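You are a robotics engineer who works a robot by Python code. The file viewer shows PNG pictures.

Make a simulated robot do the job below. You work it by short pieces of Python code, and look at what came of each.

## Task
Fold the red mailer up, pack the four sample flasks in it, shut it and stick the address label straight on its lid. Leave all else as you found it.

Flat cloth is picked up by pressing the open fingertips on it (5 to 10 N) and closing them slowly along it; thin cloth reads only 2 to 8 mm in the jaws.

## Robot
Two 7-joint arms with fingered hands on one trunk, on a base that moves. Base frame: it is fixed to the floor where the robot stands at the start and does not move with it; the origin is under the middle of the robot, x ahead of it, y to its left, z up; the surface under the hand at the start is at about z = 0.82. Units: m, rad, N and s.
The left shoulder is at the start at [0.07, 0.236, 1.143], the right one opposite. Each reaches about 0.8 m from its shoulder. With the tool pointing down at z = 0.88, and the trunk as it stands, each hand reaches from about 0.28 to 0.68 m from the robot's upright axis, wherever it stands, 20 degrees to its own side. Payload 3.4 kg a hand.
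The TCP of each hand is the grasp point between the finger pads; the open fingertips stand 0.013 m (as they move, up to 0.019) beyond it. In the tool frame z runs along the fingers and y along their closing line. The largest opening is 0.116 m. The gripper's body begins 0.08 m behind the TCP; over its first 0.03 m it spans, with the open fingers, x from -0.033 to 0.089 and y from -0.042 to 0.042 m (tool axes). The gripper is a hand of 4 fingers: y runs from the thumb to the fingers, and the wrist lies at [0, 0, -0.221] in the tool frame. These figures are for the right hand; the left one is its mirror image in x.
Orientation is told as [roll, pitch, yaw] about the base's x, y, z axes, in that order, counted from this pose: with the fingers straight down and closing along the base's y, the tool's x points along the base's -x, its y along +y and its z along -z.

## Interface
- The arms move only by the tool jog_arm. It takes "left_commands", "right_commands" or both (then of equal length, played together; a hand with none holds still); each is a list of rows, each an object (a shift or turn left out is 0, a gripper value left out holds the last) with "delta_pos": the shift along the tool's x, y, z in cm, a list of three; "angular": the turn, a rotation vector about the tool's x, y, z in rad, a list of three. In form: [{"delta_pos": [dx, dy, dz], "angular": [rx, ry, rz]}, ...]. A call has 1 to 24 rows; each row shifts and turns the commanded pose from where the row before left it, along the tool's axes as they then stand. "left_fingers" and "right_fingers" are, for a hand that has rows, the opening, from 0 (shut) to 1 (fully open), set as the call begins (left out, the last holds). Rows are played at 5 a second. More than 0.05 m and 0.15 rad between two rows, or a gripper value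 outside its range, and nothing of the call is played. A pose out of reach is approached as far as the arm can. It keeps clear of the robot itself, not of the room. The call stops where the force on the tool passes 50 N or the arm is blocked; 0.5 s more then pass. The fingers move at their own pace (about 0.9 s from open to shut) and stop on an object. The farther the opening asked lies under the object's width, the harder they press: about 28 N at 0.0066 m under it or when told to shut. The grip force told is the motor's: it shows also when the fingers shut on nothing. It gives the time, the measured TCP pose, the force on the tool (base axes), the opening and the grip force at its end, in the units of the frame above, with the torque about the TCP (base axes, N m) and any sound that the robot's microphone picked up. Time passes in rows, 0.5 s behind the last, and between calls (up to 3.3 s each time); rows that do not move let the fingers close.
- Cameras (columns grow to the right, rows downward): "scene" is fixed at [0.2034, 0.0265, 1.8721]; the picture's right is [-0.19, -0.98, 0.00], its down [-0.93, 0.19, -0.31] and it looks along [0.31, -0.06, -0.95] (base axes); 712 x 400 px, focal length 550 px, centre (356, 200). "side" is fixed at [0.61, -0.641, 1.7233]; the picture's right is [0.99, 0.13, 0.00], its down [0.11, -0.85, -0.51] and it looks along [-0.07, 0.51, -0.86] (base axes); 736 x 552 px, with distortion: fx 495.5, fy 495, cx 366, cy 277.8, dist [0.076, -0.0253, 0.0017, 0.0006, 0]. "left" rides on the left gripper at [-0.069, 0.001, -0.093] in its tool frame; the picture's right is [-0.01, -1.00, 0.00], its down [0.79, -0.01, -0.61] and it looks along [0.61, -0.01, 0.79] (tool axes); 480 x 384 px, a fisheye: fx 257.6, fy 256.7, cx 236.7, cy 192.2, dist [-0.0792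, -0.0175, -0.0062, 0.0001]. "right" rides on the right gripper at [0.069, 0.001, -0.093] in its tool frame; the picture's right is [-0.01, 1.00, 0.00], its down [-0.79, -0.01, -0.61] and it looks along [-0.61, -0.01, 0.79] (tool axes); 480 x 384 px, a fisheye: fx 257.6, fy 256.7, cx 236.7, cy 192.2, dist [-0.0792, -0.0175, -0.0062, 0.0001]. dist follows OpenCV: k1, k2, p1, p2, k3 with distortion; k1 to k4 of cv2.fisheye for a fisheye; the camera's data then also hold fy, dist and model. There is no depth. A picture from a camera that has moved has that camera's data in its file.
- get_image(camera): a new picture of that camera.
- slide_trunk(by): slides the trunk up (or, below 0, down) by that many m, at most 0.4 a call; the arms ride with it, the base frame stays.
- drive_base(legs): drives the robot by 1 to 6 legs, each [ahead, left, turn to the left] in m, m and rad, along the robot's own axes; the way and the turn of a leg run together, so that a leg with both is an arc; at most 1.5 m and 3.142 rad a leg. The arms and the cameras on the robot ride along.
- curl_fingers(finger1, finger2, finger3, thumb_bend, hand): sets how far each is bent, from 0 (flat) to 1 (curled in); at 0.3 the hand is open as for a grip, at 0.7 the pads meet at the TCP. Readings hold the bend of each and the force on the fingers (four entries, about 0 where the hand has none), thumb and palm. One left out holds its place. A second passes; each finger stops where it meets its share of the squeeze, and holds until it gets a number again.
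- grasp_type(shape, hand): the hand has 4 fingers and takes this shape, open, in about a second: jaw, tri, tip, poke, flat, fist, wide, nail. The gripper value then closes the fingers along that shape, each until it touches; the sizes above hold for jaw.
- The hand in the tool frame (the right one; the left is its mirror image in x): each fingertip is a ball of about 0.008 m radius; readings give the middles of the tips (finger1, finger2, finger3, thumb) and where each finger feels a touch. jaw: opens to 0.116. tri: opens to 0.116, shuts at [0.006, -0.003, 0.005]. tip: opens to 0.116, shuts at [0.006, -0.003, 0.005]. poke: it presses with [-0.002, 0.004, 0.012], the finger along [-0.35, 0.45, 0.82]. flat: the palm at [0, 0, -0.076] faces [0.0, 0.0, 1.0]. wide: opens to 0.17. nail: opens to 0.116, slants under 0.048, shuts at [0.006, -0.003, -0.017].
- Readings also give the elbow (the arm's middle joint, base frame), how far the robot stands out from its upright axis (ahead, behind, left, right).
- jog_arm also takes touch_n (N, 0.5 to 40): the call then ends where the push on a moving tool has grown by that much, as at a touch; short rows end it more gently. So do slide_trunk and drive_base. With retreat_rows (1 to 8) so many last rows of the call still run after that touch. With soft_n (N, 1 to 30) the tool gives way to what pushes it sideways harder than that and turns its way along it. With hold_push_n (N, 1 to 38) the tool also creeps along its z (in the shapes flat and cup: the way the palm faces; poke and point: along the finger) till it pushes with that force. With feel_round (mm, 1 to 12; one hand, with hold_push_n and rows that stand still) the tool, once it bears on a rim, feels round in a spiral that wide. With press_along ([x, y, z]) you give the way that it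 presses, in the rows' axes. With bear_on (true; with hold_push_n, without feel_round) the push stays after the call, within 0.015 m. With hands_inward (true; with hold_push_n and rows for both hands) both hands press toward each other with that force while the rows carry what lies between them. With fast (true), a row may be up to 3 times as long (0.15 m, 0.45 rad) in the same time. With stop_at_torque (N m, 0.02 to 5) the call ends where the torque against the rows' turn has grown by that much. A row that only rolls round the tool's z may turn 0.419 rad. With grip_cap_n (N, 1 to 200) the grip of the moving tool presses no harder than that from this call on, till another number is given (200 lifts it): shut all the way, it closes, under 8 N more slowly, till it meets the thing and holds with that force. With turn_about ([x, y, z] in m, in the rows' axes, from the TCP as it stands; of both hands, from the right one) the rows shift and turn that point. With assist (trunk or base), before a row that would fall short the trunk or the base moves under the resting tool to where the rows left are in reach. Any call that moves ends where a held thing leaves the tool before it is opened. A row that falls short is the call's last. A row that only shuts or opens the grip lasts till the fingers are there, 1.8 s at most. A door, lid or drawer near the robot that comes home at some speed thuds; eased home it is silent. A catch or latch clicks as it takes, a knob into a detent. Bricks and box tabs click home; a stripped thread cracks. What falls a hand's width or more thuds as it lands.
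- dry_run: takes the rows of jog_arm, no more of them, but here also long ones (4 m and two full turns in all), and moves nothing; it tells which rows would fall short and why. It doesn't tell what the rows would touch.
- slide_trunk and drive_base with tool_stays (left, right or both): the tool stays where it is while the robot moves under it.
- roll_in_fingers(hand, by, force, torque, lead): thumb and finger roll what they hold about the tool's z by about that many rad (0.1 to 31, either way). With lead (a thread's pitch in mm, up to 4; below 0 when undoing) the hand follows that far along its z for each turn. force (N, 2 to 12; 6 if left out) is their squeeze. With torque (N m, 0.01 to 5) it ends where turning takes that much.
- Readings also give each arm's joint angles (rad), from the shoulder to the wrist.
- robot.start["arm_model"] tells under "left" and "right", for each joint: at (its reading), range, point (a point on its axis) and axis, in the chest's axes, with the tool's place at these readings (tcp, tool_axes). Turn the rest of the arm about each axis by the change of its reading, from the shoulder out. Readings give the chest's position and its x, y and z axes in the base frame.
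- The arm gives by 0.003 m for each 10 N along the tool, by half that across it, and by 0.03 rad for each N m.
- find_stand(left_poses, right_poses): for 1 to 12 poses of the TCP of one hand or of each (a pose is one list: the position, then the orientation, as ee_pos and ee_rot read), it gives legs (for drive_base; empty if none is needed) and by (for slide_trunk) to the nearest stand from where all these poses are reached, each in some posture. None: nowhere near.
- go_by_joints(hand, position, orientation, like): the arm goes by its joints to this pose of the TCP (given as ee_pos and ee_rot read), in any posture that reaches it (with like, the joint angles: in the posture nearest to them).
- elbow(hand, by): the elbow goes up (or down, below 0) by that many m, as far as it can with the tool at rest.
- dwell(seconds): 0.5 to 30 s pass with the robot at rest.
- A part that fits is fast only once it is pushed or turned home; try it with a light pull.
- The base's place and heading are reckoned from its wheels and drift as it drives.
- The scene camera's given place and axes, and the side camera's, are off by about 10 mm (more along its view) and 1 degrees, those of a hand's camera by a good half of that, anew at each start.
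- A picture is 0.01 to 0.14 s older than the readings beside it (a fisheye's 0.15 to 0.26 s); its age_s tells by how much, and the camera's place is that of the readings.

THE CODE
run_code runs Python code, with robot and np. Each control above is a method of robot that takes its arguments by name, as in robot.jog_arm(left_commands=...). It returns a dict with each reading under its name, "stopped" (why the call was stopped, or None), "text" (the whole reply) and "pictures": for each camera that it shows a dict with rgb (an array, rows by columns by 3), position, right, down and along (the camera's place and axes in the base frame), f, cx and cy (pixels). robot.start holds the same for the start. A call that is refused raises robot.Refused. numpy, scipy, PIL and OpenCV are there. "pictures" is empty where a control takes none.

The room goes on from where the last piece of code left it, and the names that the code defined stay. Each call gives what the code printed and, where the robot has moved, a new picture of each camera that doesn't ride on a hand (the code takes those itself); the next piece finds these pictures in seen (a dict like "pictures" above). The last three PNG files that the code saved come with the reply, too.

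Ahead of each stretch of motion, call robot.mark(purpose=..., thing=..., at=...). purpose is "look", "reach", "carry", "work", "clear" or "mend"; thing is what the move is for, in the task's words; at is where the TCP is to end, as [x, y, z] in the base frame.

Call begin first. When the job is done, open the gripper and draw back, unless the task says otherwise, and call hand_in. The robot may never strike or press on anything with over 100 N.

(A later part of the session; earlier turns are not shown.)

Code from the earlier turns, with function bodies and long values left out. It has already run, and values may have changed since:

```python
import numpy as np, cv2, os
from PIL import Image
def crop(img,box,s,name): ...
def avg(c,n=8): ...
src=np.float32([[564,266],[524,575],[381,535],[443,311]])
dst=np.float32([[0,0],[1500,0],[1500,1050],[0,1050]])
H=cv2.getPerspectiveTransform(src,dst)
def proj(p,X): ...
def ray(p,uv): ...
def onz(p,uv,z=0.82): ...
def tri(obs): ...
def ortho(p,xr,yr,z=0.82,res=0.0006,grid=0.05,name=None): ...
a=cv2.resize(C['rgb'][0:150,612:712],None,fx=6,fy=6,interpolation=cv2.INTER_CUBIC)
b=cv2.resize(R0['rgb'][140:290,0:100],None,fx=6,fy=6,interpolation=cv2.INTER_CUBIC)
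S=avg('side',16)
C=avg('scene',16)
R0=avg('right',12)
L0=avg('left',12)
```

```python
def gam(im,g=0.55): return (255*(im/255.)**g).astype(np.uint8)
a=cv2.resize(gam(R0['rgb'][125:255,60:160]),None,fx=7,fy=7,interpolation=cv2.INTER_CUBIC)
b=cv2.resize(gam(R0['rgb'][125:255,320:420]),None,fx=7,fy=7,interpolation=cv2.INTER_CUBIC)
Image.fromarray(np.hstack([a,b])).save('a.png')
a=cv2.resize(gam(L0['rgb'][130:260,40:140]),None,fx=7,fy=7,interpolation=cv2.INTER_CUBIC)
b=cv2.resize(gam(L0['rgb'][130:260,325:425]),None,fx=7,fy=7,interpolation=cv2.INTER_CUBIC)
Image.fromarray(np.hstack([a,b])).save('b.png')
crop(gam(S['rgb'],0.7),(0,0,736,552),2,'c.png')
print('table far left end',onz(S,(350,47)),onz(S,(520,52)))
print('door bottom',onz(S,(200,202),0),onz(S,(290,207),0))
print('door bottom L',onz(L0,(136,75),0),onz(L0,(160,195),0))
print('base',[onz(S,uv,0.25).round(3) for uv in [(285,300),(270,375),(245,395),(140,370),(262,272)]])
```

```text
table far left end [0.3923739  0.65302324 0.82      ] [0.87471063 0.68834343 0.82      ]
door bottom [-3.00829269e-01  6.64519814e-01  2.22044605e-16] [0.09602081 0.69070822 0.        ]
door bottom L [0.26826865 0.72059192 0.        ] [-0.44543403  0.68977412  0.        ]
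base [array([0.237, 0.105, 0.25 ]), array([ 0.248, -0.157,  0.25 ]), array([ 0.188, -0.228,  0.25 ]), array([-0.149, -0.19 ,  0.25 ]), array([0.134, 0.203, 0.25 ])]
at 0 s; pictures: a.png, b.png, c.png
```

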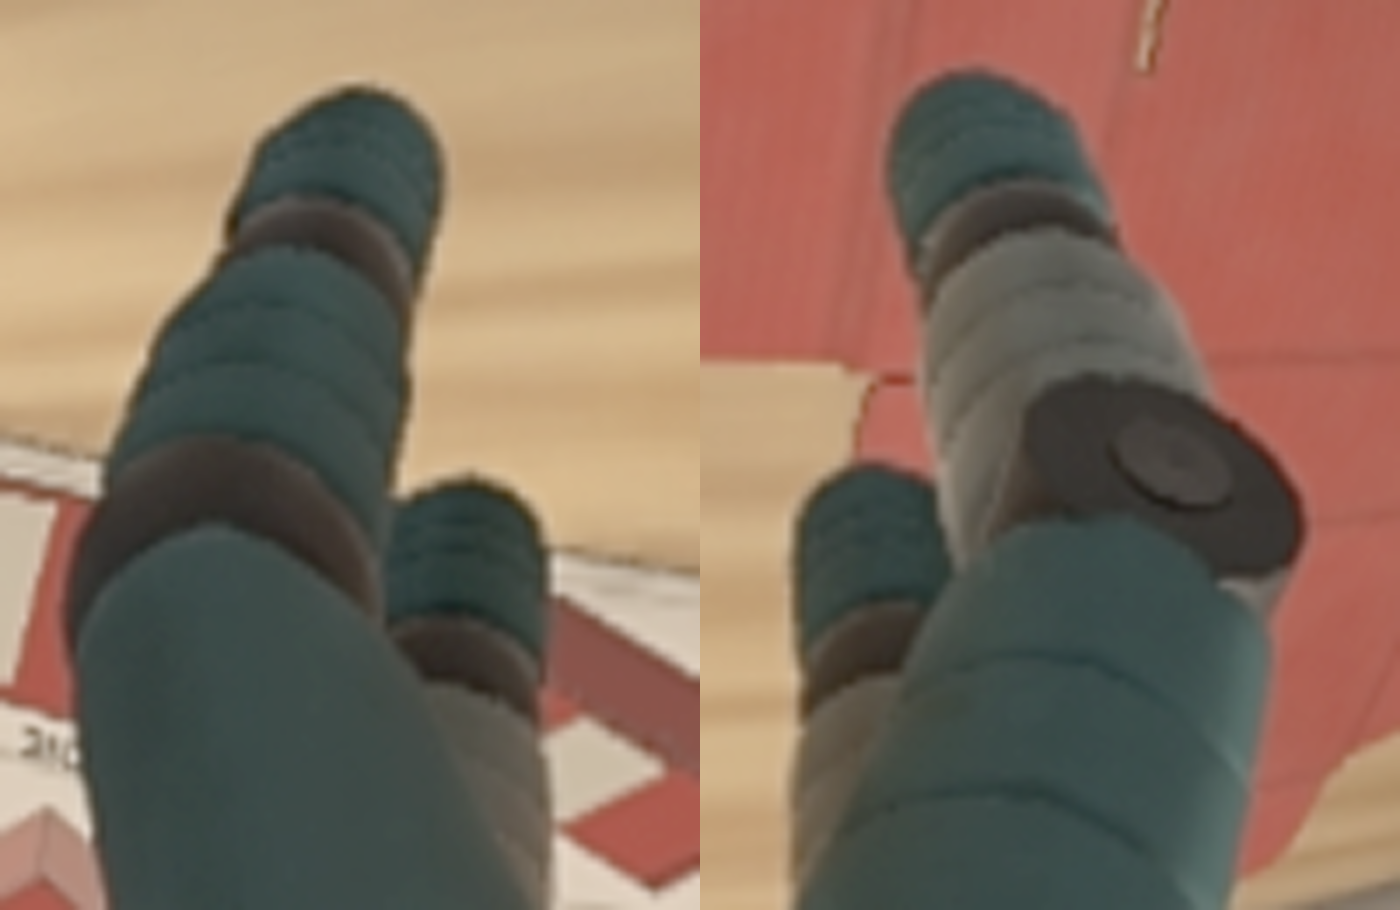

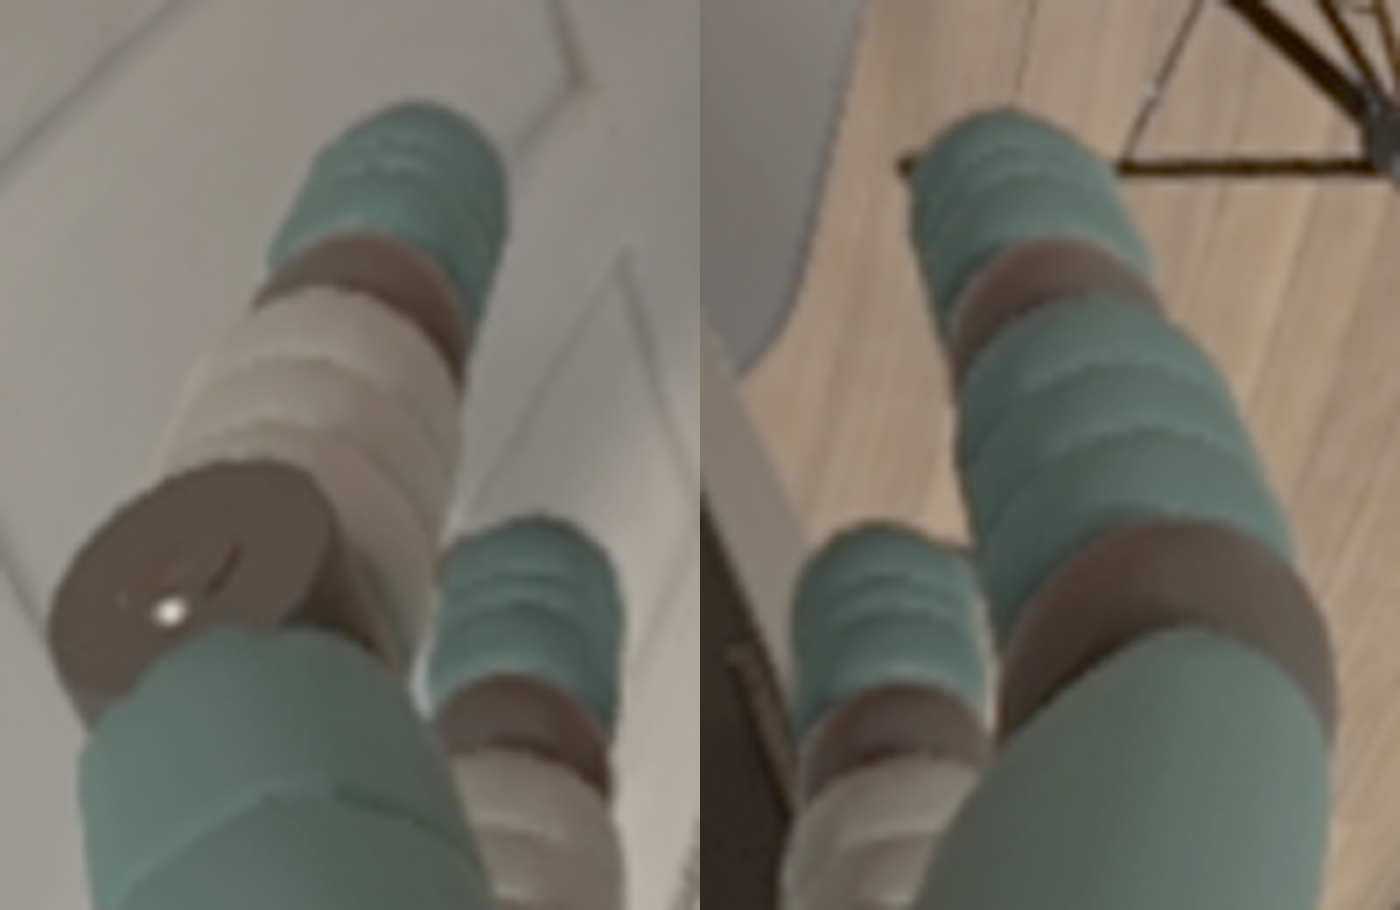

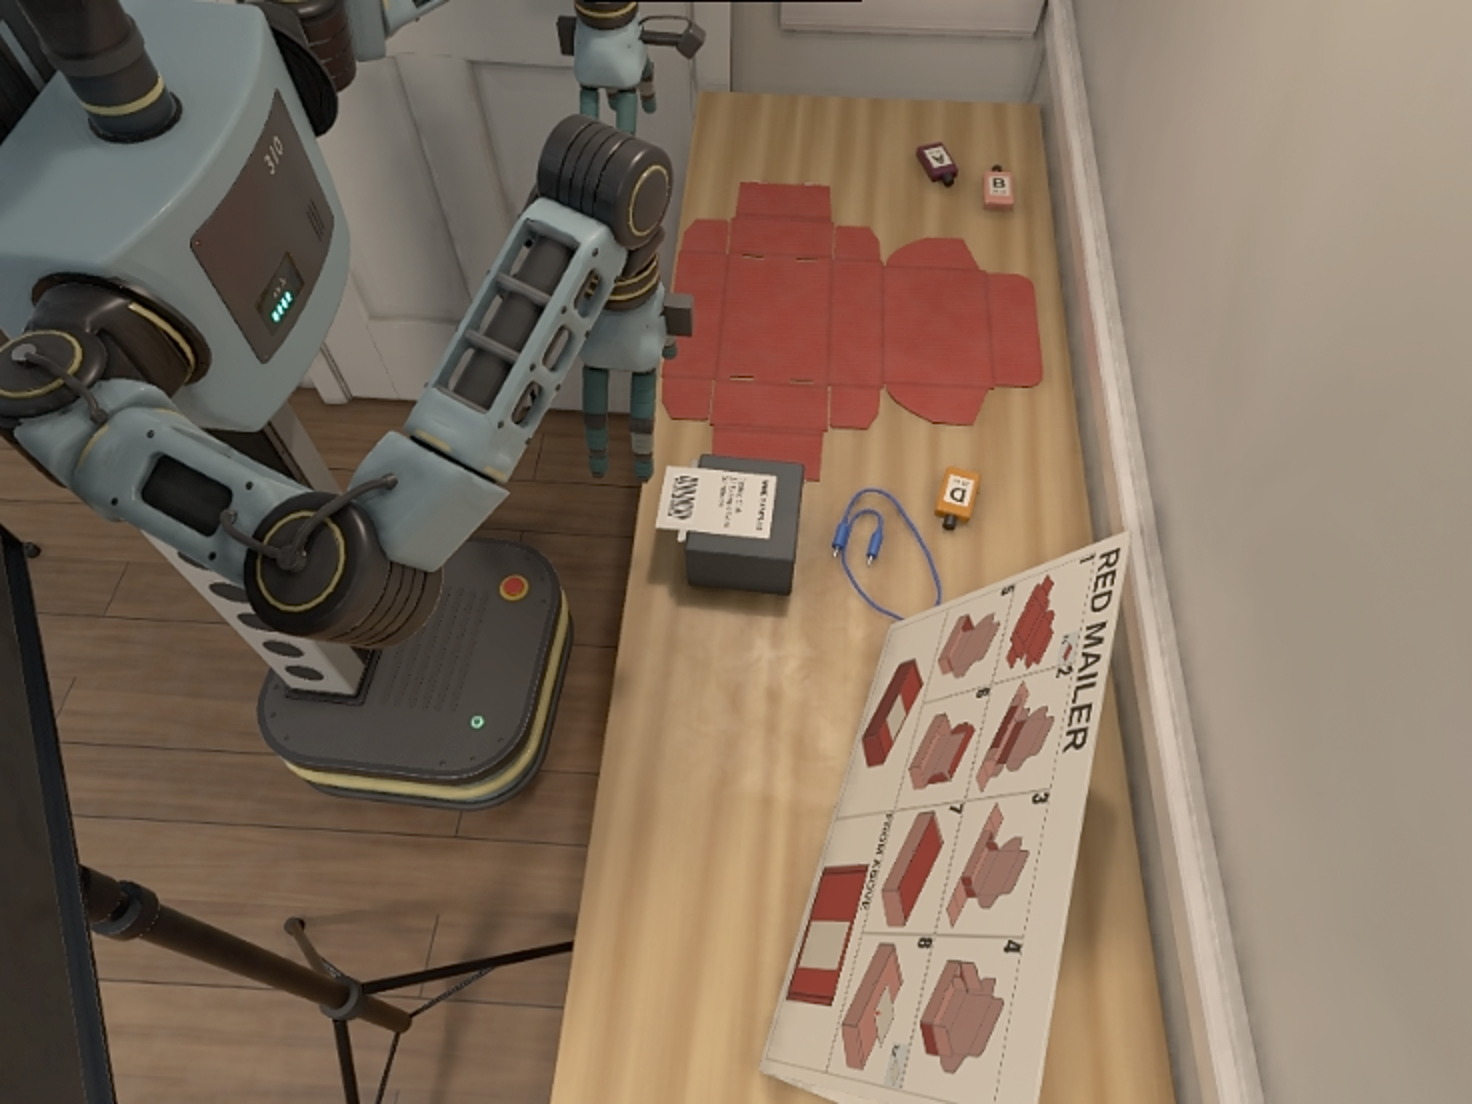

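```python
from scipy.spatial.transform import Rotation as Rot
def Rz(a): return Rot.from_euler('z',a).as_matrix()
def Ry(a): return Rot.from_euler('y',a).as_matrix()
def Rx(a): return Rot.from_euler('x',a).as_matrix()
def orthoB(p,c,psi,ur,vr,z=0.823,res=0.0004,grid=0.02,name=None,g=1.0):
    us=np.arange(ur[1],ur[0],-res); vs=np.arange(vr[1],vr[0],-res)
    U,V=np.meshgrid(us,vs,indexing='ij')
    X=np.stack([U.ravel(),V.ravel(),np.zeros(U.size)],1)@Rz(psi).T+np.array([c[0],c[1],z])
    uv=proj(p,X).astype(np.float32)
    im=cv2.remap(gam(p['rgb'],g),uv[:,0].reshape(U.shape),uv[:,1].reshape(U.shape),cv2.INTER_CUBIC)
    im=np.ascontiguousarray(im)
    if grid:
        ov=im.copy()
        for x in np.arange(np.ceil(ur[0]/grid)*grid,ur[1],grid):
            r=int(round((ur[1]-x)/res)); cv2.line(ov,(0,r),(im.shape[1],r),(0,255,255),1)
            for I in (im,ov): cv2.putText(I,f'{x*1000:.0f}',(2,r-2),0,0.45,(255,255,255),1)
        for y in np.arange(np.ceil(vr[0]/grid)*grid,vr[1],grid):
            cc=int(round((vr[1]-y)/res)); cv2.line(ov,(cc,0),(cc,im.shape[0]),(0,255,255),1)
            for I in (im,ov): cv2.putText(I,f'{y*1000:.0f}',(cc+2,12),0,0.45,(255,255,255),1)
        im=cv2.addWeighted(im,0.8,ov,0.2,0)
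    if name: Image.fromarray(im).save(name)
    return im
orthoB(C,(0.5405,0.2405),np.radians(2.7),(-0.16,0.34),(-0.28,0.28),name='a.png',g=0.7)
orthoB(R0,(0.5405,0.2405),np.radians(2.7),(-0.16,0.34),(-0.42,0.14),name='b.png',g=0.7)
orthoB(L0,(0.5405,0.2405),np.radians(2.7),(-0.18,0.02),(-0.28,0.28),name='c.png',g=0.7)
```

```text
at 0 s; pictures: a.png, b.png, c.png
```

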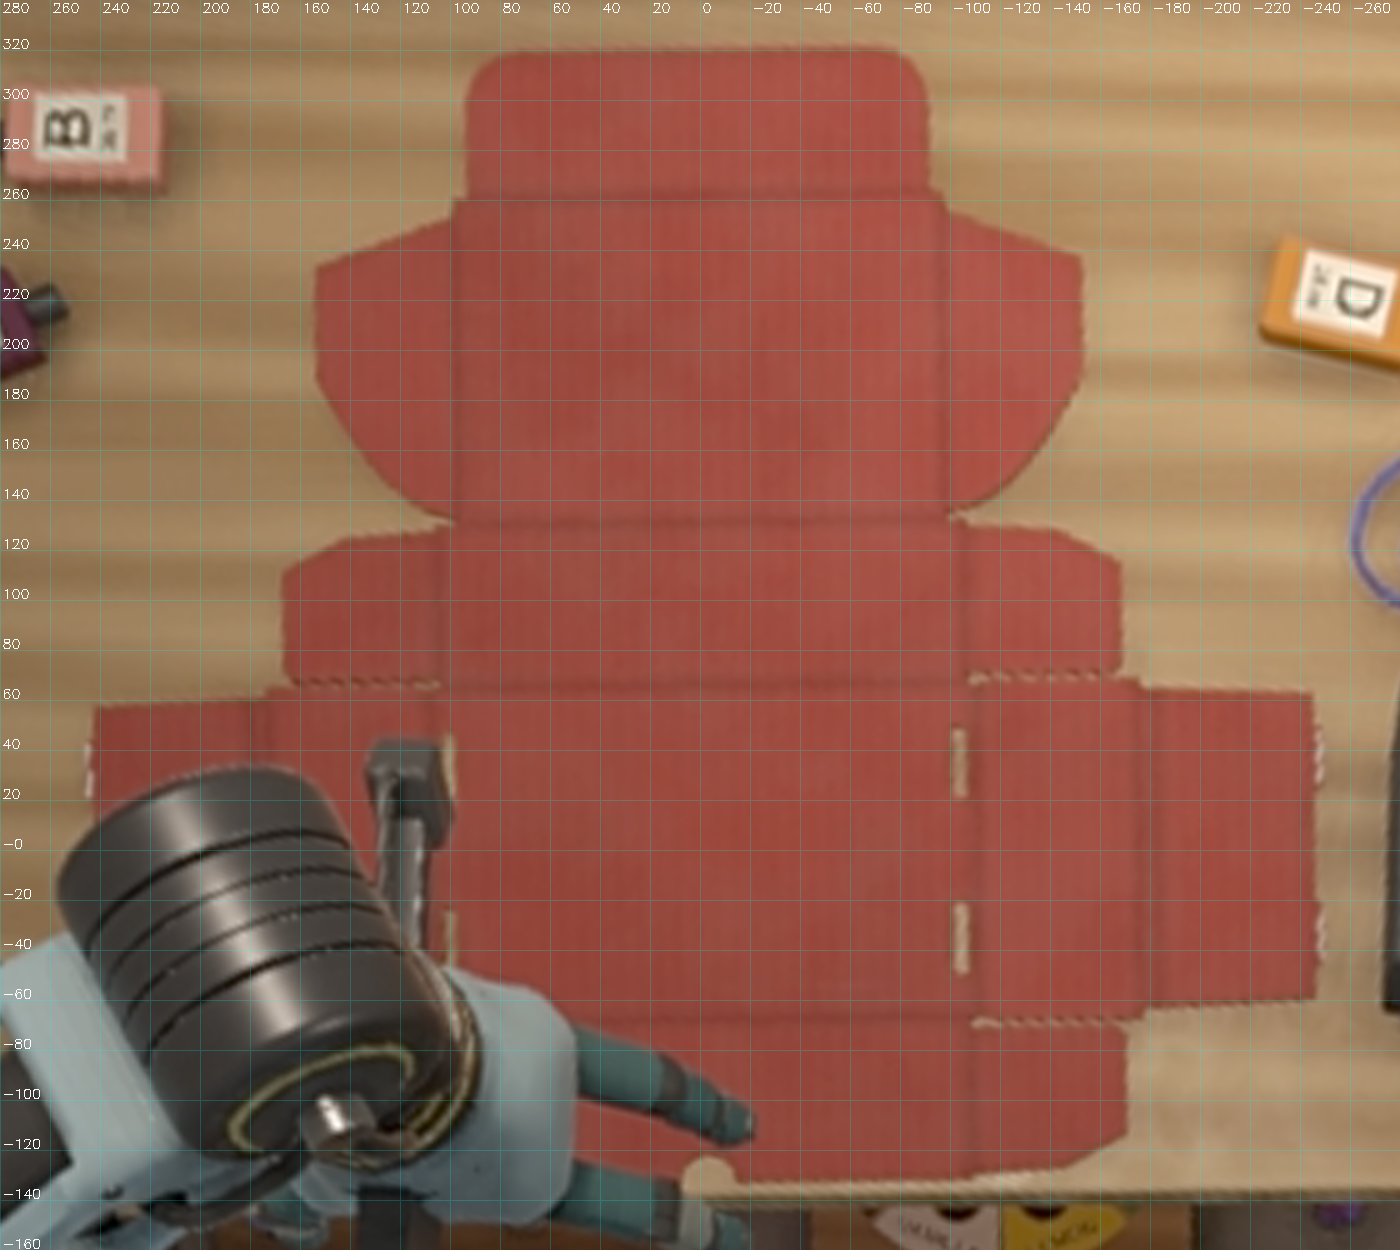

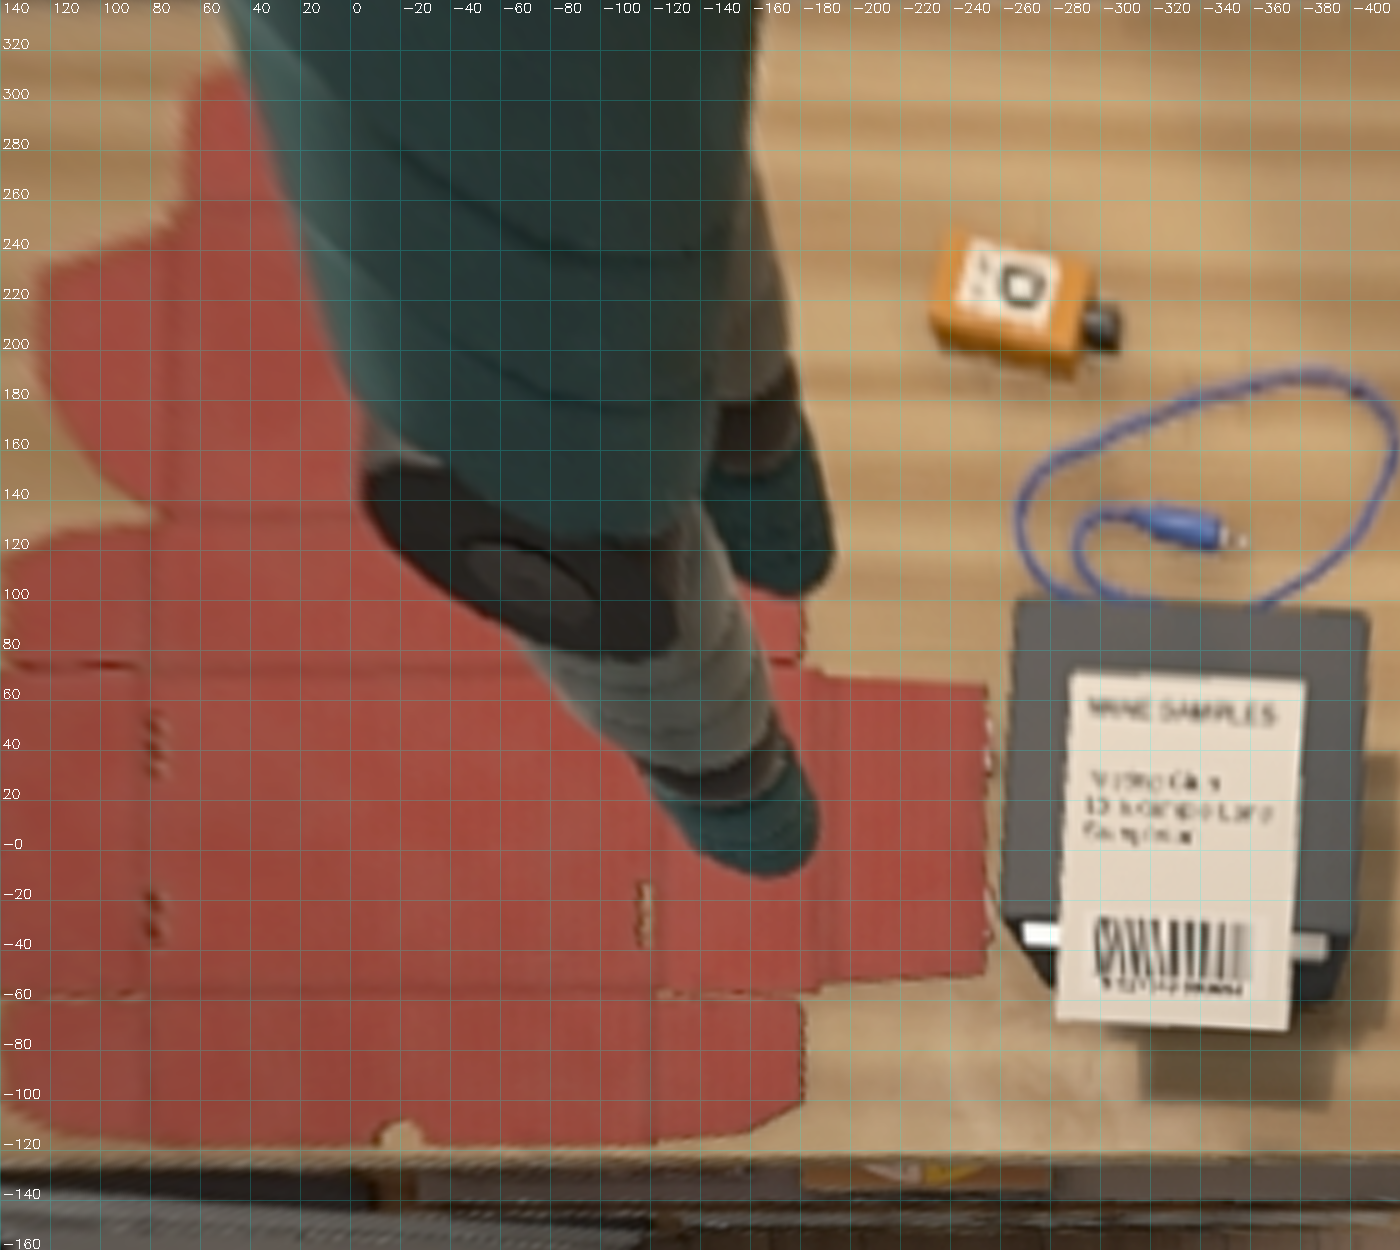

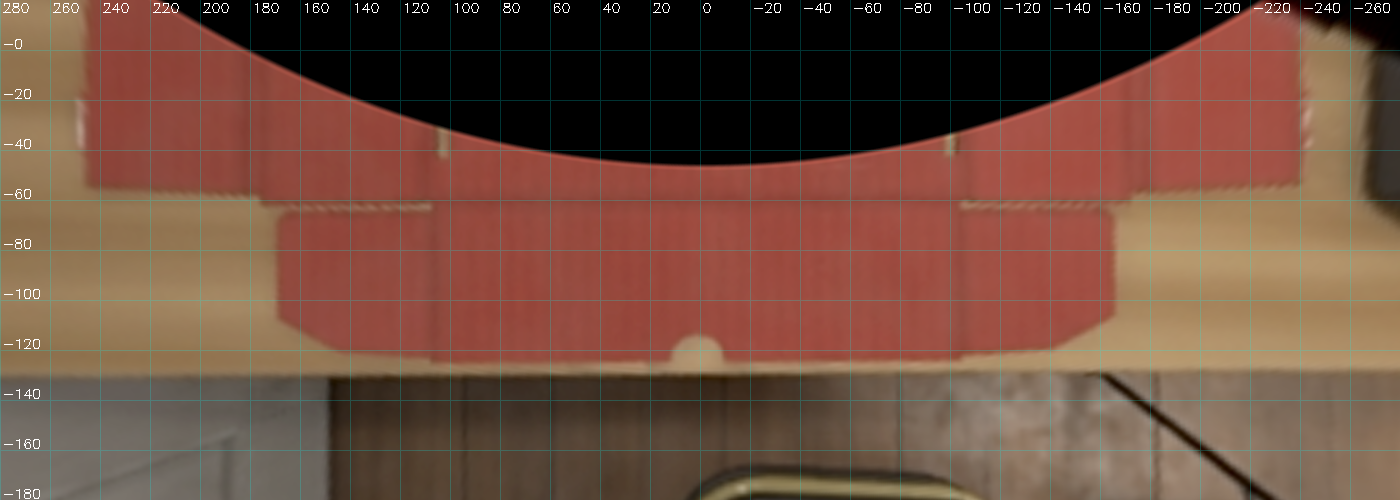

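```python
lib = r'''
import numpy as np, cv2
from scipy.spatial.transform import Rotation as Rot, Slerp
from scipy.optimize import least_squares
D0=np.diag([-1.,1.,-1.])
def e2R(e): return Rot.from_euler('xyz',e).as_matrix()@D0
def R2e(R): return Rot.from_matrix(R@D0).as_euler('xyz')
def unit(v): v=np.asarray(v,float); return v/np.linalg.norm(v)
def RV(v): return Rot.from_rotvec(v).as_matrix()
def frame(z,x=None,y=None):
    z=unit(z)
    if x is not None:
        x=unit(np.asarray(x,float)-z*np.dot(x,z)); y=np.cross(z,x)
    else:
        y=unit(np.asarray(y,float)-z*np.dot(y,z)); x=np.cross(y,z)
    return np.stack([x,y,z],1)
def rod(a,t):
    K=np.array([[0,-a[2],a[1]],[a[2],0,-a[0]],[-a[1],a[0],0]]); return np.eye(3)+np.sin(t)*K+(1-np.cos(t))*K@K
class Arm:
    def __init__(s,m):
        s.q0=np.array(m['at']); s.lim=np.array(m['range']); s.pt=np.array(m['point']); s.ax=np.array([unit(a) for a in m['axis']])
        s.tcp=np.array(m['tcp']); U,_,Vt=np.linalg.svd(np.array(m['tool_axes']).T); s.R=U@Vt
    def fk(s,q):
        R=np.eye(3); t=np.zeros(3); P=[];A=[]
        for i in range(7):
            P.append(R@s.pt[i]+t); A.append(R@s.ax[i])
            Ri=rod(s.ax[i],q[i]-s.q0[i]); t=t+R@(s.pt[i]-Ri@s.pt[i]); R=R@Ri
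        return R@s.tcp+t, R@s.R, np.array(P), np.array(A)
    def ik(s,p,R,q,it=60,margin=0.03):
        q=np.array(q,float)
        for k in range(it):
            pp,RR,P,A=s.fk(q)
            e=np.r_[p-pp,0.2*Rot.from_matrix(R@RR.T).as_rotvec()]
            if np.linalg.norm(e)<2e-4: break
            J=np.vstack([np.cross(A,pp-P).T,0.2*A.T])
            w=np.ones(7)
            for _ in range(3):
                Jw=J*w; dq=w*(Jw.T@np.linalg.solve(Jw@Jw.T+2e-4*np.eye(6),e))
                bad=((q+dq>s.lim[:,1]-margin)&(dq>0)&(q>s.lim[:,1]-margin-1e-6))|((q+dq<s.lim[:,0]+margin)&(dq<0)&(q<s.lim[:,0]+margin+1e-6))
                if not bad.any(): break
                w[bad]=0
            m=np.abs(dq).max()
            if m>0.3: dq*=0.3/m
            q=np.clip(q+dq,s.lim[:,0]+margin,s.lim[:,1]-margin)
        return q,np.linalg.norm(e),P
'''
open('lib.py','w').write(lib); exec(lib)
ARM={h:Arm(robot.start['arm_model'][h]) for h in ('left','right')}
ST=robot.start
for h in ARM:
    p,R,Pj,A=ARM[h].fk(ST[h+'_joint angles']); Cx=np.array(ST['chest axes']).T
    print(h,Cx@p+ST['chest position'],ST[h+'_ee_pos'],R2e(Cx@R))
print(ST['text'])
help(robot.mark) if hasattr(robot,'mark') else None
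print([a for a in dir(robot) if not a.startswith('_')])
```

```text
left [0.37495163 0.24924457 1.04658769] [0.3787, 0.2488, 1.0459] [-0.00042089 -0.00116653  0.00272982]
right [ 0.45568903 -0.12036092  1.07405567] [0.4582, -0.1209, 1.0725] [-0.00010635 -0.00195692 -0.00025941]
t: 0.0
left_ee_pos: [0.3787, 0.2488, 1.0459]
left_ee_rot: [0.0, 0.0, -0.001]
left_wrist_force: [0.3, 0.4, 0.6]
left_moment: [0.02, 0.04, 0.0]
left_finger_gap: 0.116
left_grasp_force: 0.2
left_shape: jaw
left_bend: [0.3, 0.3, 0.3, 0.3]
left_finger forces: [0.0, 0.0, 0.1, 0.0, 0.1, 0.0]
left_fingertips: [[-0.0187, 0.0657, 0.0047], [0.0188, 0.0661, 0.0046], [0.0191, -0.0661, 0.005], [-0.0189, -0.066, 0.0054]]
left_joint angles: [1.391, 1.107, -0.939, 2.133, -1.379, 2.009, -0.525]
left_elbow: [0.2156, 0.4704, 1.1382]
right_ee_pos: [0.4582, -0.1209, 1.0725]
right_ee_rot: [0.001, 0.001, 0.0]
right_wrist_force: [0.2, 0.0, -0.7]
right_moment: [0.0, -0.04, 0.0]
right_finger_gap: 0.1156
right_grasp_force: 0.2
right_shape: jaw
right_bend: [0.3, 0.3, 0.3, 0.3]
right_finger forces: [0.0, 0.0, 0.1, 0.0, 0.0, 0.0]
right_fingertips: [[0.0191, 0.0656, 0.0054], [-0.0187, 0.0659, 0.0054], [-0.019, -0.0648, 0.0053], [0.0187, -0.0663, 0.0047]]
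right_joint angles: [1.607, 0.552, -1.143, 1.669, -1.492, 2.011, 2.712]
right_elbow: [0.3131, -0.3585, 1.1621]
trunk travel left (down, up): [-0.65, 0.29]
robot x, y, heading: [0.0019, -0.001, -0.003]
stands out: [0.506, 0.263, 0.544, 0.43]
chest position: [0.0027, 0.0008, 1.1429]
chest axes: [[1.0, 0.0, -0.0027], [0.0, 1.0, -0.0006], [0.0027, 0.0006, 1.0]]
Help on function call in module __main__:

call(**given)

['Refused', 'start']
at 0 s; pictures: none, as the robot has not moved
```

```python
psi=np.radians(2.7); cB=np.array([0.4445,0.236,0.82])
def B(p): return cB+Rz(psi)@np.asarray(p,float)
def BR(z,x=None,y=None): return Rz(psi)@frame(z,x=x,y=y)
d=np.radians
poses={'left':{
'L1':((0.10,0.105,0.04),(0,-1,-.18),(-1,0,0)),
'L2':((0.04,0.105,0.04),(0.1,-1,-.27),(0,0,-1)),
'L3':((-0.10,0.105,0.02),(0,-1,-.15),(1,0,0)),
'L4':((0,0.14,0.03),(0,-1,-.4),(0,0,-1)),
'L5':((-0.055,0.21,-0.01),(0.3,-.5,-.8),(1,0,0)),
'L6':((-0.01,0.12,0.12),(0.1,-.2,-1),(1,0,0)),
'L7':((-0.005,0.105,0.02),(0,0,-1),(1,0,0)),
'L8':((0,0.04,0.016),(0,0,-1),(1,0,0))},
'right':{
'R1':((0.06,-0.03,0.016),(.36,0,-1),(-1,0,0)),
'R2':((-0.04,-0.03,0.01),(.36,0,-1),(-1,0,0)),
'R3':((0.01,-0.04,0.016),(0,0,-1),(-1,0,0)),
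'R4':((0,-0.14,0.03),(0.2,.77,-.64),(0,0,1)),
'R5':((-0.06,-0.22,-0.01),(0.2,.55,-.8),(-1,0,0)),
'R6':((-0.005,-0.105,0.02),(0,0,-1),(-1,0,0)),
'R7':((-0.01,-0.12,0.12),(0.1,0.2,-1),(-1,0,0))}}
rng=np.random.default_rng(0)
def sols(h,p,R,stand,n=8,seeds=None):
    x,y,th,dz=stand; Cx=Rz(th); c0=np.array([x,y,1.143+dz])+Cx@np.array([0.003,0,0])
    pc=Cx.T@(p-c0); Rc=Cx.T@R; out=[]
    A=ARM[h]
    for k in range(n):
        q0=np.array([rng.uniform(0.3,1.7),rng.uniform(0,1.2),rng.uniform(-1.6,0),1.5,rng.uniform(-2,0),rng.uniform(0.5,1.8),rng.uniform(-2,2)])
        q,e,Pj=A.ik(pc,Rc,q0,it=40)
        if e<1e-3:
            el=Cx@Pj[3]+c0; wr=Cx@Pj[5]+c0
            out.append((q,el,wr,Pj[3],Pj[5]))
    return out
def good(h,s):
    q,el,wr,elc,wrc=s
    return el[1]<0.59 and (el[0]<0.33 or el[2]>0.93) and (abs(elc[1])>0.24 or elc[0]>0.26) and (wrc[0]>0.25 or abs(wrc[1])>0.32)
for stand in [(0,0,0,0),(0.03,0.08,0,-0.05),(0.03,0.1,0.1,-0.05),(0.0,0.12,0.0,-0.05),(0.04,0.12,0.0,-0.05)]:
    print('stand',stand)
    for h in poses:
        for k,(p,z,x) in poses[h].items():
            ss=sols(h,B(p),BR(z,x=x),stand); g=[s for s in ss if good(h,s)]
            if g:
                mg=[np.min(np.minimum(s[0]-ARM[h].lim[:,0],ARM[h].lim[:,1]-s[0])) for s in g]; s=g[int(np.argmax(mg))]
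                print(' ',k,len(ss),len(g),s[0].round(2),s[1].round(2),s[2].round(2))
            else: print(' ',k,len(ss),'none')
```

```text
stand (0, 0, 0, 0)
  L1 0 none
  L2 5 5 [ 1.22  1.09 -1.91  0.91  0.03  1.5   2.53] [0.21 0.47 1.08] [0.45 0.55 0.92]
  L3 3 3 [ 0.68  1.4  -1.48  1.31 -0.09  1.52  0.78] [0.12 0.5  1.09] [0.33 0.55 0.87]
  L4 3 3 [ 1.09  1.19 -1.67  0.94 -0.26  1.57  2.56] [0.18 0.48 1.08] [0.43 0.58 0.93]
  L5 8 8 [ 0.64  1.75 -1.27  1.7  -0.66  0.77  1.09] [0.06 0.51 1.17] [0.31 0.55 0.99]
  L6 5 5 [ 1.5   1.49 -1.46  1.95 -1.43  1.43  2.08] [0.12 0.51 1.14] [0.41 0.4  1.16]
  L7 6 6 [ 1.45  1.27 -1.69  1.88 -1.67  1.36  2.23] [0.18 0.49 1.13] [0.43 0.34 1.06]
  L8 6 6 [ 1.48  1.11 -1.73  1.89  1.46 -1.35 -0.73] [0.22 0.47 1.13] [0.44 0.28 1.06]
  R1 0 none
  R2 0 none
  R3 0 none
  R4 8 8 [ 0.81  0.47 -1.18  1.76 -1.96  0.81 -1.91] [ 0.26 -0.34  0.97] [ 0.42 -0.07  0.99]
  R5 8 8 [ 0.53  0.6  -1.    2.05  0.89 -1.16 -0.46] [ 0.2  -0.37  0.94] [ 0.36 -0.11  0.99]
  R6 5 5 [ 1.23 -0.24 -1.39  1.03 -1.99  1.61  2.75] [ 0.32 -0.15  1.06] [0.44 0.13 1.06]
  R7 4 3 [ 1.33  0.02 -1.28  1.47  1.25 -1.61 -0.23] [ 0.34 -0.21  1.09] [0.42 0.07 1.16]
stand (0.03, 0.08, 0, -0.05)
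  L1 8 8 [ 0.74  0.93 -0.82  1.02 -0.59  1.54 -1.78] [0.24 0.52 0.97] [0.53 0.56 0.9 ]
  L2 8 8 [ 0.87  1.35 -1.3   1.52 -0.25  1.17  2.79] [0.17 0.58 1.04] [0.45 0.55 0.92]
  L3 4 4 [ 0.41  1.62 -1.19  1.83 -0.06  1.22  0.81] [0.11 0.59 1.09] [0.33 0.55 0.87]
  L4 8 8 [ 0.98  1.45 -1.42  1.55 -0.35  1.27  2.78] [0.15 0.58 1.06] [0.43 0.58 0.93]
  L5 7 7 [ 0.5   1.99 -1.12  2.13 -0.69  0.58  1.28] [0.07 0.58 1.18] [0.31 0.55 0.99]
  L6 7 7 [ 1.38  1.41 -1.16  2.17 -1.4   1.56  2.39] [0.17 0.58 1.09] [0.41 0.4  1.16]
  L7 6 6 [ 1.6   1.2  -1.71  2.1  -1.62  1.47  2.52] [0.23 0.56 1.09] [0.43 0.34 1.06]
  L8 5 5 [ 1.94  0.91 -2.1   2.06  1.66 -1.26 -0.45] [0.28 0.52 1.15] [0.44 0.28 1.06]
  R1 6 6 [ 1.14 -0.18 -1.27  1.31  0.71 -1.7  -0.32] [ 0.34 -0.08  0.99] [0.43 0.21 1.04]
  R2 6 6 [ 1.71 -0.14 -1.83  1.68  1.33 -1.35  0.26] [ 0.37 -0.09  1.12] [0.33 0.2  1.04]
  R3 7 7 [ 1.82 -0.2  -1.99  1.24 -1.16  1.23  2.84] [ 0.36 -0.08  1.15] [0.46 0.2  1.06]
  R4 7 7 [ 1.47  0.85 -1.81  2.08 -1.6   0.45 -1.8 ] [ 0.3  -0.34  1.07] [ 0.42 -0.07  0.99]
  R5 6 6 [ 0.88  1.08 -1.26  2.34 -1.96  0.93  2.78] [ 0.22 -0.39  1.  ] [ 0.36 -0.11  0.99]
  R6 4 4 [ 1.17  0.09 -1.26  1.57 -1.98  1.83  2.89] [ 0.36 -0.15  1.  ] [0.44 0.13 1.06]
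  R7 5 5 [ 2.01  0.34 -1.81  1.83 -1.25  1.18  2.96] [ 0.35 -0.22  1.2 ] [0.42 0.07 1.16]
stand (0.03, 0.1, 0.1, -0.05)
  L1 7 7 [ 1.12  0.82 -1.45  0.94 -0.27  1.45 -1.91] [0.24 0.54 1.01] [0.53 0.56 0.9 ]
  L2 7 7 [ 0.75  1.13 -1.04  1.49 -0.49  1.17  2.97] [0.16 0.59 1.  ] [0.45 0.55 0.92]
  L3 8 3 [-0.32  0.91  0.05  1.83 -0.83  1.43  1.47] [0.03 0.55 0.93] [0.33 0.55 0.87]
  L4 8 7 [ 0.22  0.61  0.09  1.53 -1.32  1.79 -2.97] [0.14 0.51 0.88] [0.43 0.58 0.93]
  L5 8 3 [-0.66  1.11  0.51  2.13 -1.51  1.16  1.82] [0.   0.59 0.99] [0.31 0.55 0.99]
  L6 6 4 [ 1.1   1.08 -0.83  2.09 -1.55  1.74  2.47] [0.19 0.59 1.04] [0.4  0.4  1.16]
  L7 8 8 [ 1.71  0.95 -1.84  2.   -1.56  1.4   2.56] [0.23 0.57 1.11] [0.43 0.34 1.06]
  L8 5 5 [ 1.4   0.76 -1.5   1.94 -1.7   1.58  2.69] [0.27 0.53 1.06] [0.44 0.28 1.06]
  R1 5 4 [ 1.01 -0.   -1.14  1.53 -2.53  1.82  2.82] [ 0.36 -0.08  0.96] [0.43 0.21 1.04]
  R2 3 3 [ 1.5   0.08 -1.69  1.85 -2.    1.56 -2.86] [ 0.4  -0.1   1.07] [0.33 0.2  1.04]
  R3 8 8 [ 1.38  0.1  -1.47  1.47  1.38 -1.63 -0.17] [ 0.39 -0.1   1.04] [0.46 0.2  1.06]
  R4 7 7 [ 0.92  1.07 -1.23  2.19 -1.72  0.68 -1.88] [ 0.27 -0.34  1.01] [ 0.42 -0.07  0.99]
  R5 7 7 [ 1.52  1.33 -1.96  2.43 -1.89  0.67  2.82] [ 0.24 -0.38  1.08] [ 0.36 -0.11  0.99]
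  R6 6 6 [ 2.35 -0.11 -2.5   1.75 -0.57  0.75  2.61] [ 0.33 -0.06  1.27] [0.44 0.13 1.06]
  R7 2 2 [ 2.52  0.29 -2.33  1.99 -0.77  0.79  2.72] [ 0.3  -0.17  1.3 ] [0.42 0.07 1.16]
stand (0.0, 0.12, 0.0, -0.05)
  L1 7 7 [ 0.77  0.77 -0.72  0.94 -0.74  1.52 -1.71] [0.23 0.53 0.96] [0.53 0.56 0.9 ]
  L2 8 5 [ 0.22  0.71 -0.05  1.5  -1.14  1.47 -2.97] [0.14 0.53 0.9 ] [0.45 0.55 0.92]
  L3 6 1 [-0.31  0.56  0.3   1.85 -1.1   1.63  1.65] [0.03 0.51 0.87] [0.33 0.55 0.87]
  L4 8 4 [ 0.15  0.71  0.1   1.55 -1.25  1.68 -2.97] [0.13 0.54 0.89] [0.43 0.58 0.93]
  L5 8 3 [-0.56  0.89  0.53  2.15 -1.66  1.33  1.86] [0.01 0.58 0.94] [0.31 0.55 0.99]
  L6 5 1 [-0.29  2.52  0.18  2.08 -0.63  0.82  2.04] [0.16 0.51 1.3 ] [0.4  0.4  1.16]
  L7 4 4 [ 1.97  0.93 -2.14  1.98 -1.44  1.26  2.57] [0.24 0.56 1.15] [0.43 0.34 1.06]
  L8 6 6 [ 1.43  0.8  -1.52  1.9  -1.68  1.55  2.71] [0.28 0.53 1.07] [0.44 0.28 1.06]
  R1 6 6 [ 1.43 -0.01 -1.56  1.35  1.09 -1.47 -0.23] [ 0.34 -0.09  1.05] [0.43 0.21 1.04]
  R2 6 6 [ 1.06  0.02 -1.33  1.75  0.74 -1.83 -0.12] [ 0.31 -0.1   0.97] [0.33 0.2  1.04]
  R3 3 3 [ 1.98 -0.18 -2.22  1.27  2.26 -1.08 -0.48] [ 0.32 -0.04  1.18] [0.46 0.2  1.06]
  R4 7 7 [ 1.43  0.93 -1.75  1.99 -1.31  0.51 -2.15] [ 0.25 -0.32  1.06] [ 0.42 -0.07  0.99]
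  R5 7 7 [ 1.6   1.16 -1.98  2.24 -1.65  0.65  2.6 ] [ 0.2  -0.36  1.09] [ 0.36 -0.11  0.99]
  R6 7 7 [ 1.2   0.2  -1.24  1.56 -1.95  1.8   2.78] [ 0.33 -0.14  1.  ] [0.44 0.13 1.06]
  R7 7 7 [ 1.23  0.34 -1.01  1.81 -1.85  1.85  2.84] [ 0.33 -0.18  1.02] [0.42 0.07 1.16]
stand (0.04, 0.12, 0.0, -0.05)
  L1 8 8 [ 0.89  1.04 -1.19  1.22 -0.35  1.33 -1.86] [0.24 0.58 1.  ] [0.53 0.56 0.9 ]
  L2 8 3 [ 0.05  0.59  0.17  1.67 -1.25  1.58 -2.9 ] [0.15 0.51 0.87] [0.45 0.55 0.92]
  L3 7 none
  L4 8 4 [ 0.05  0.46  0.38  1.71 -1.43  1.91 -2.9 ] [0.15 0.49 0.86] [0.43 0.58 0.93]
  L5 8 2 [-0.11  2.25 -0.74  2.27  0.16  0.35  0.61] [0.15 0.58 1.25] [0.31 0.55 0.99]
  L6 4 2 [-0.14  2.52  0.09  2.24 -0.63  0.78  2.06] [0.17 0.51 1.31] [0.4  0.4  1.16]
  L7 8 8 [ 1.38  1.11 -1.48  2.15  1.46 -1.56 -0.49] [0.26 0.59 1.07] [0.43 0.34 1.06]
  L8 6 6 [ 1.38  0.88 -1.49  2.07 -1.7   1.58  2.81] [0.3  0.55 1.06] [0.44 0.28 1.06]
  R1 8 8 [ 1.87 -0.08 -2.01  1.53  1.54 -1.12  0.  ] [ 0.37 -0.07  1.16] [0.43 0.21 1.04]
  R2 2 1 [ 0.89 -0.02 -1.27  1.87  0.57 -1.98 -0.13] [ 0.33 -0.08  0.93] [0.33 0.2  1.04]
  R3 3 3 [ 1.68  0.02 -1.8   1.46  1.71 -1.36 -0.2 ] [ 0.38 -0.09  1.12] [0.46 0.2  1.06]
  R4 8 8 [ 1.14  1.02 -1.47  2.15 -1.59  0.62 -1.97] [ 0.26 -0.33  1.03] [ 0.42 -0.07  0.99]
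  R5 7 7 [ 1.42  1.27 -1.84  2.39 -1.81  0.7   2.7 ] [ 0.22 -0.37  1.07] [ 0.36 -0.11  0.99]
  R6 7 7 [ 1.97  0.16 -2.07  1.74 -1.21  1.11  2.91] [ 0.37 -0.14  1.19] [0.44 0.13 1.06]
  R7 7 7 [ 1.99  0.49 -1.79  1.97 -1.29  1.21  2.95] [ 0.34 -0.22  1.19] [0.42 0.07 1.16]
at 0 s; pictures: none, as the robot has not moved
```

```python
lib2 = r'''
from scipy.interpolate import PchipInterpolator
from scipy.spatial.transform import RotationSpline
STATE={}
LOG=[]
def upd(r):
    STATE.update({k:v for k,v in r.items() if k not in('pictures',)}); LOG.append({k:v for k,v in r.items() if k not in('pictures','text')}); return r
def pose(h): return np.array(STATE[h+'_ee_pos'],float), e2R(STATE[h+'_ee_rot'])
def tips(h):
    p,R=pose(h); return p+np.array(STATE[h+'_fingertips'])@R.T
def show(hs=('left','right')):
    print('t',STATE['t'],'stopped',STATE['stopped'],'base',STATE['robot x, y, heading'],'chest',STATE['chest position'])
    for h in hs:
        print(' ',h,'pos',STATE[h+'_ee_pos'],'rot',STATE[h+'_ee_rot'],'F',STATE[h+'_wrist_force'],'M',STATE[h+'_moment'],'gap',STATE[h+'_finger_gap'],'gf',STATE[h+'_grasp_force'],'ff',STATE[h+'_finger forces'])
        print('     q',STATE[h+'_joint angles'],'elbow',STATE[h+'_elbow'])
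    known=('t:','left_','right_','trunk travel','robot x','stands out','chest ')
    for l in STATE['text'].split('\n'):
        if not l.startswith(known) or 'touch' in l or 'mean' in l: print('  >',l)
def ang(Ra,Rb): return np.linalg.norm(Rot.from_matrix(Ra.T@Rb).as_rotvec())
def curve(start,wps,v,w):
    W=[start]+list(wps)
    seg=[max(np.linalg.norm(b[0]-a[0])/v,ang(a[1],b[1])/w,1e-3) for a,b in zip(W[:-1],W[1:])]
    s=np.r_[0,np.cumsum(seg)]
    fp=PchipInterpolator(s,np.array([x[0] for x in W])) if len(W)>2 else (lambda t:W[0][0]+(W[1][0]-W[0][0])*t/s[-1])
    fr=Slerp(s,Rot.from_matrix(np.array([x[1] for x in W])))
    return s[-1],lambda a:(np.asarray(fp(min(a,1)*s[-1])),fr(min(a,1)*s[-1]).as_matrix())
def ease(n):
    v=np.ones(n)
    if n>=4: v[0]=v[-1]=0.6
    return np.cumsum(v)/v.sum()
def torows(start,seq):
    p,R=start; rows=[]
    for q,Q in seq:
        rows.append({'delta_pos':[round(float(x),4) for x in R.T@(q-p)*100],'angular':[round(float(x),5) for x in Rot.from_matrix(R.T@Q).as_rotvec()]}); p,R=q,Q
    return rows
def plan(left=None,right=None,v=0.04,w=0.13,n=None,starts=None):
    H={h:x for h,x in(('left',left),('right',right)) if x is not None}
    st={h:(starts or {}).get(h) or pose(h) for h in H}
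    cv={h:curve(st[h],H[h],v,w) for h in H}
    T=max(c[0] for c in cv.values()); N=n or max(1,int(np.ceil(T+(0.8 if T>3 else 0))))
    while True:
        seq={h:[cv[h][1](a) for a in ease(N)] for h in H}
        rows={h:torows(st[h],seq[h]) for h in H}
        if all(np.linalg.norm(r['delta_pos'])<4.95 and np.linalg.norm(r['angular'])<0.148 for h in H for r in rows[h]): break
        N+=1
    return rows,seq
def dry(left=None,right=None,**k):
    rows,seq=plan(left,right,**k); N=len(next(iter(rows.values())))
    if N>24:
        st={h:pose(h) for h in rows}; idx=np.unique(np.linspace(0,N-1,24).round().astype(int))
        rows={h:torows(st[h],[seq[h][i] for i in idx]) for h in rows}
    r=robot.dry_run(**{h+'_commands':x for h,x in rows.items()}); print(N,'rows:',r['text'][:900]); return r
def go(left=None,right=None,v=0.04,w=0.13,n=None,lf=None,rf=None,starts=None,still=0,quiet=False,**kw):
    rows,seq=plan(left,right,v,w,n,starts); N=len(next(iter(rows.values())))
    for h in rows: rows[h]+= [{'delta_pos':[0,0,0],'angular':[0,0,0]}]*still
    N+=still; i=0
    while i<N:
        a={h+'_commands':x[i:i+24] for h,x in rows.items()}
        if i==0:
            if lf is not None: a['left_fingers']=float(lf)
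            if rf is not None: a['right_fingers']=float(rf)
        r=upd(robot.jog_arm(**a,**kw)); i+=24
        if r['stopped']: break
    if not quiet: print(N,'rows'); show(tuple(rows))
    return r
def mark(purpose,thing,at): robot.mark(purpose=purpose,thing=thing,at=[round(float(x),3) for x in at])
VIEWS=[]
def snap(cams=('scene','side','left','right'),n=6):
    V={c:avg(c,n) for c in cams}; V['state']=dict(STATE); VIEWS.append(V); return V
'''
open('lib2.py','w').write(lib2); exec(lib2)
upd(robot.start)
VIEWS.append({'scene':C,'side':S,'left':L0,'right':R0,'state':dict(STATE)})
mark('reach','red mailer',pose('right')[0]+[0.03,0.07,0])
r=upd(robot.drive_base(legs=[[0.03,0.07,0.0]])); show()
V1=snap()
Image.fromarray(np.hstack([V1['left']['rgb'],V1['right']['rgb']])).resize((1920,768),Image.BICUBIC).save('a.png')
```

```text
t 1.9 stopped None base [0.0315, 0.0673, -0.003] chest [0.0345, 0.0694, 1.1434]
  left pos [0.4097, 0.3181, 1.0462] rot [0.0, 0.001, -0.001] F [0.4, -1.1, 0.1] M [0.03, 0.01, -0.05] gap 0.116 gf 0.0 ff [0.0, 0.0, 0.0, 0.1, 0.1, 0.1]
     q [1.393, 1.105, -0.939, 2.131, -1.379, 2.011, -0.527] elbow [0.2442, 0.5395, 1.1334]
  right pos [0.4893, -0.0509, 1.0724] rot [0.001, 0.001, 0.0] F [-0.4, 0.0, -0.2] M [0.01, 0.01, -0.01] gap 0.1156 gf 0.1 ff [0.0, 0.1, 0.1, 0.1, 0.1, 0.1]
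     q [1.607, 0.55, -1.143, 1.667, -1.491, 2.011, 2.712] elbow [0.3459, -0.2881, 1.1614]
at 2 s; pictures: scene, side, a.png
```

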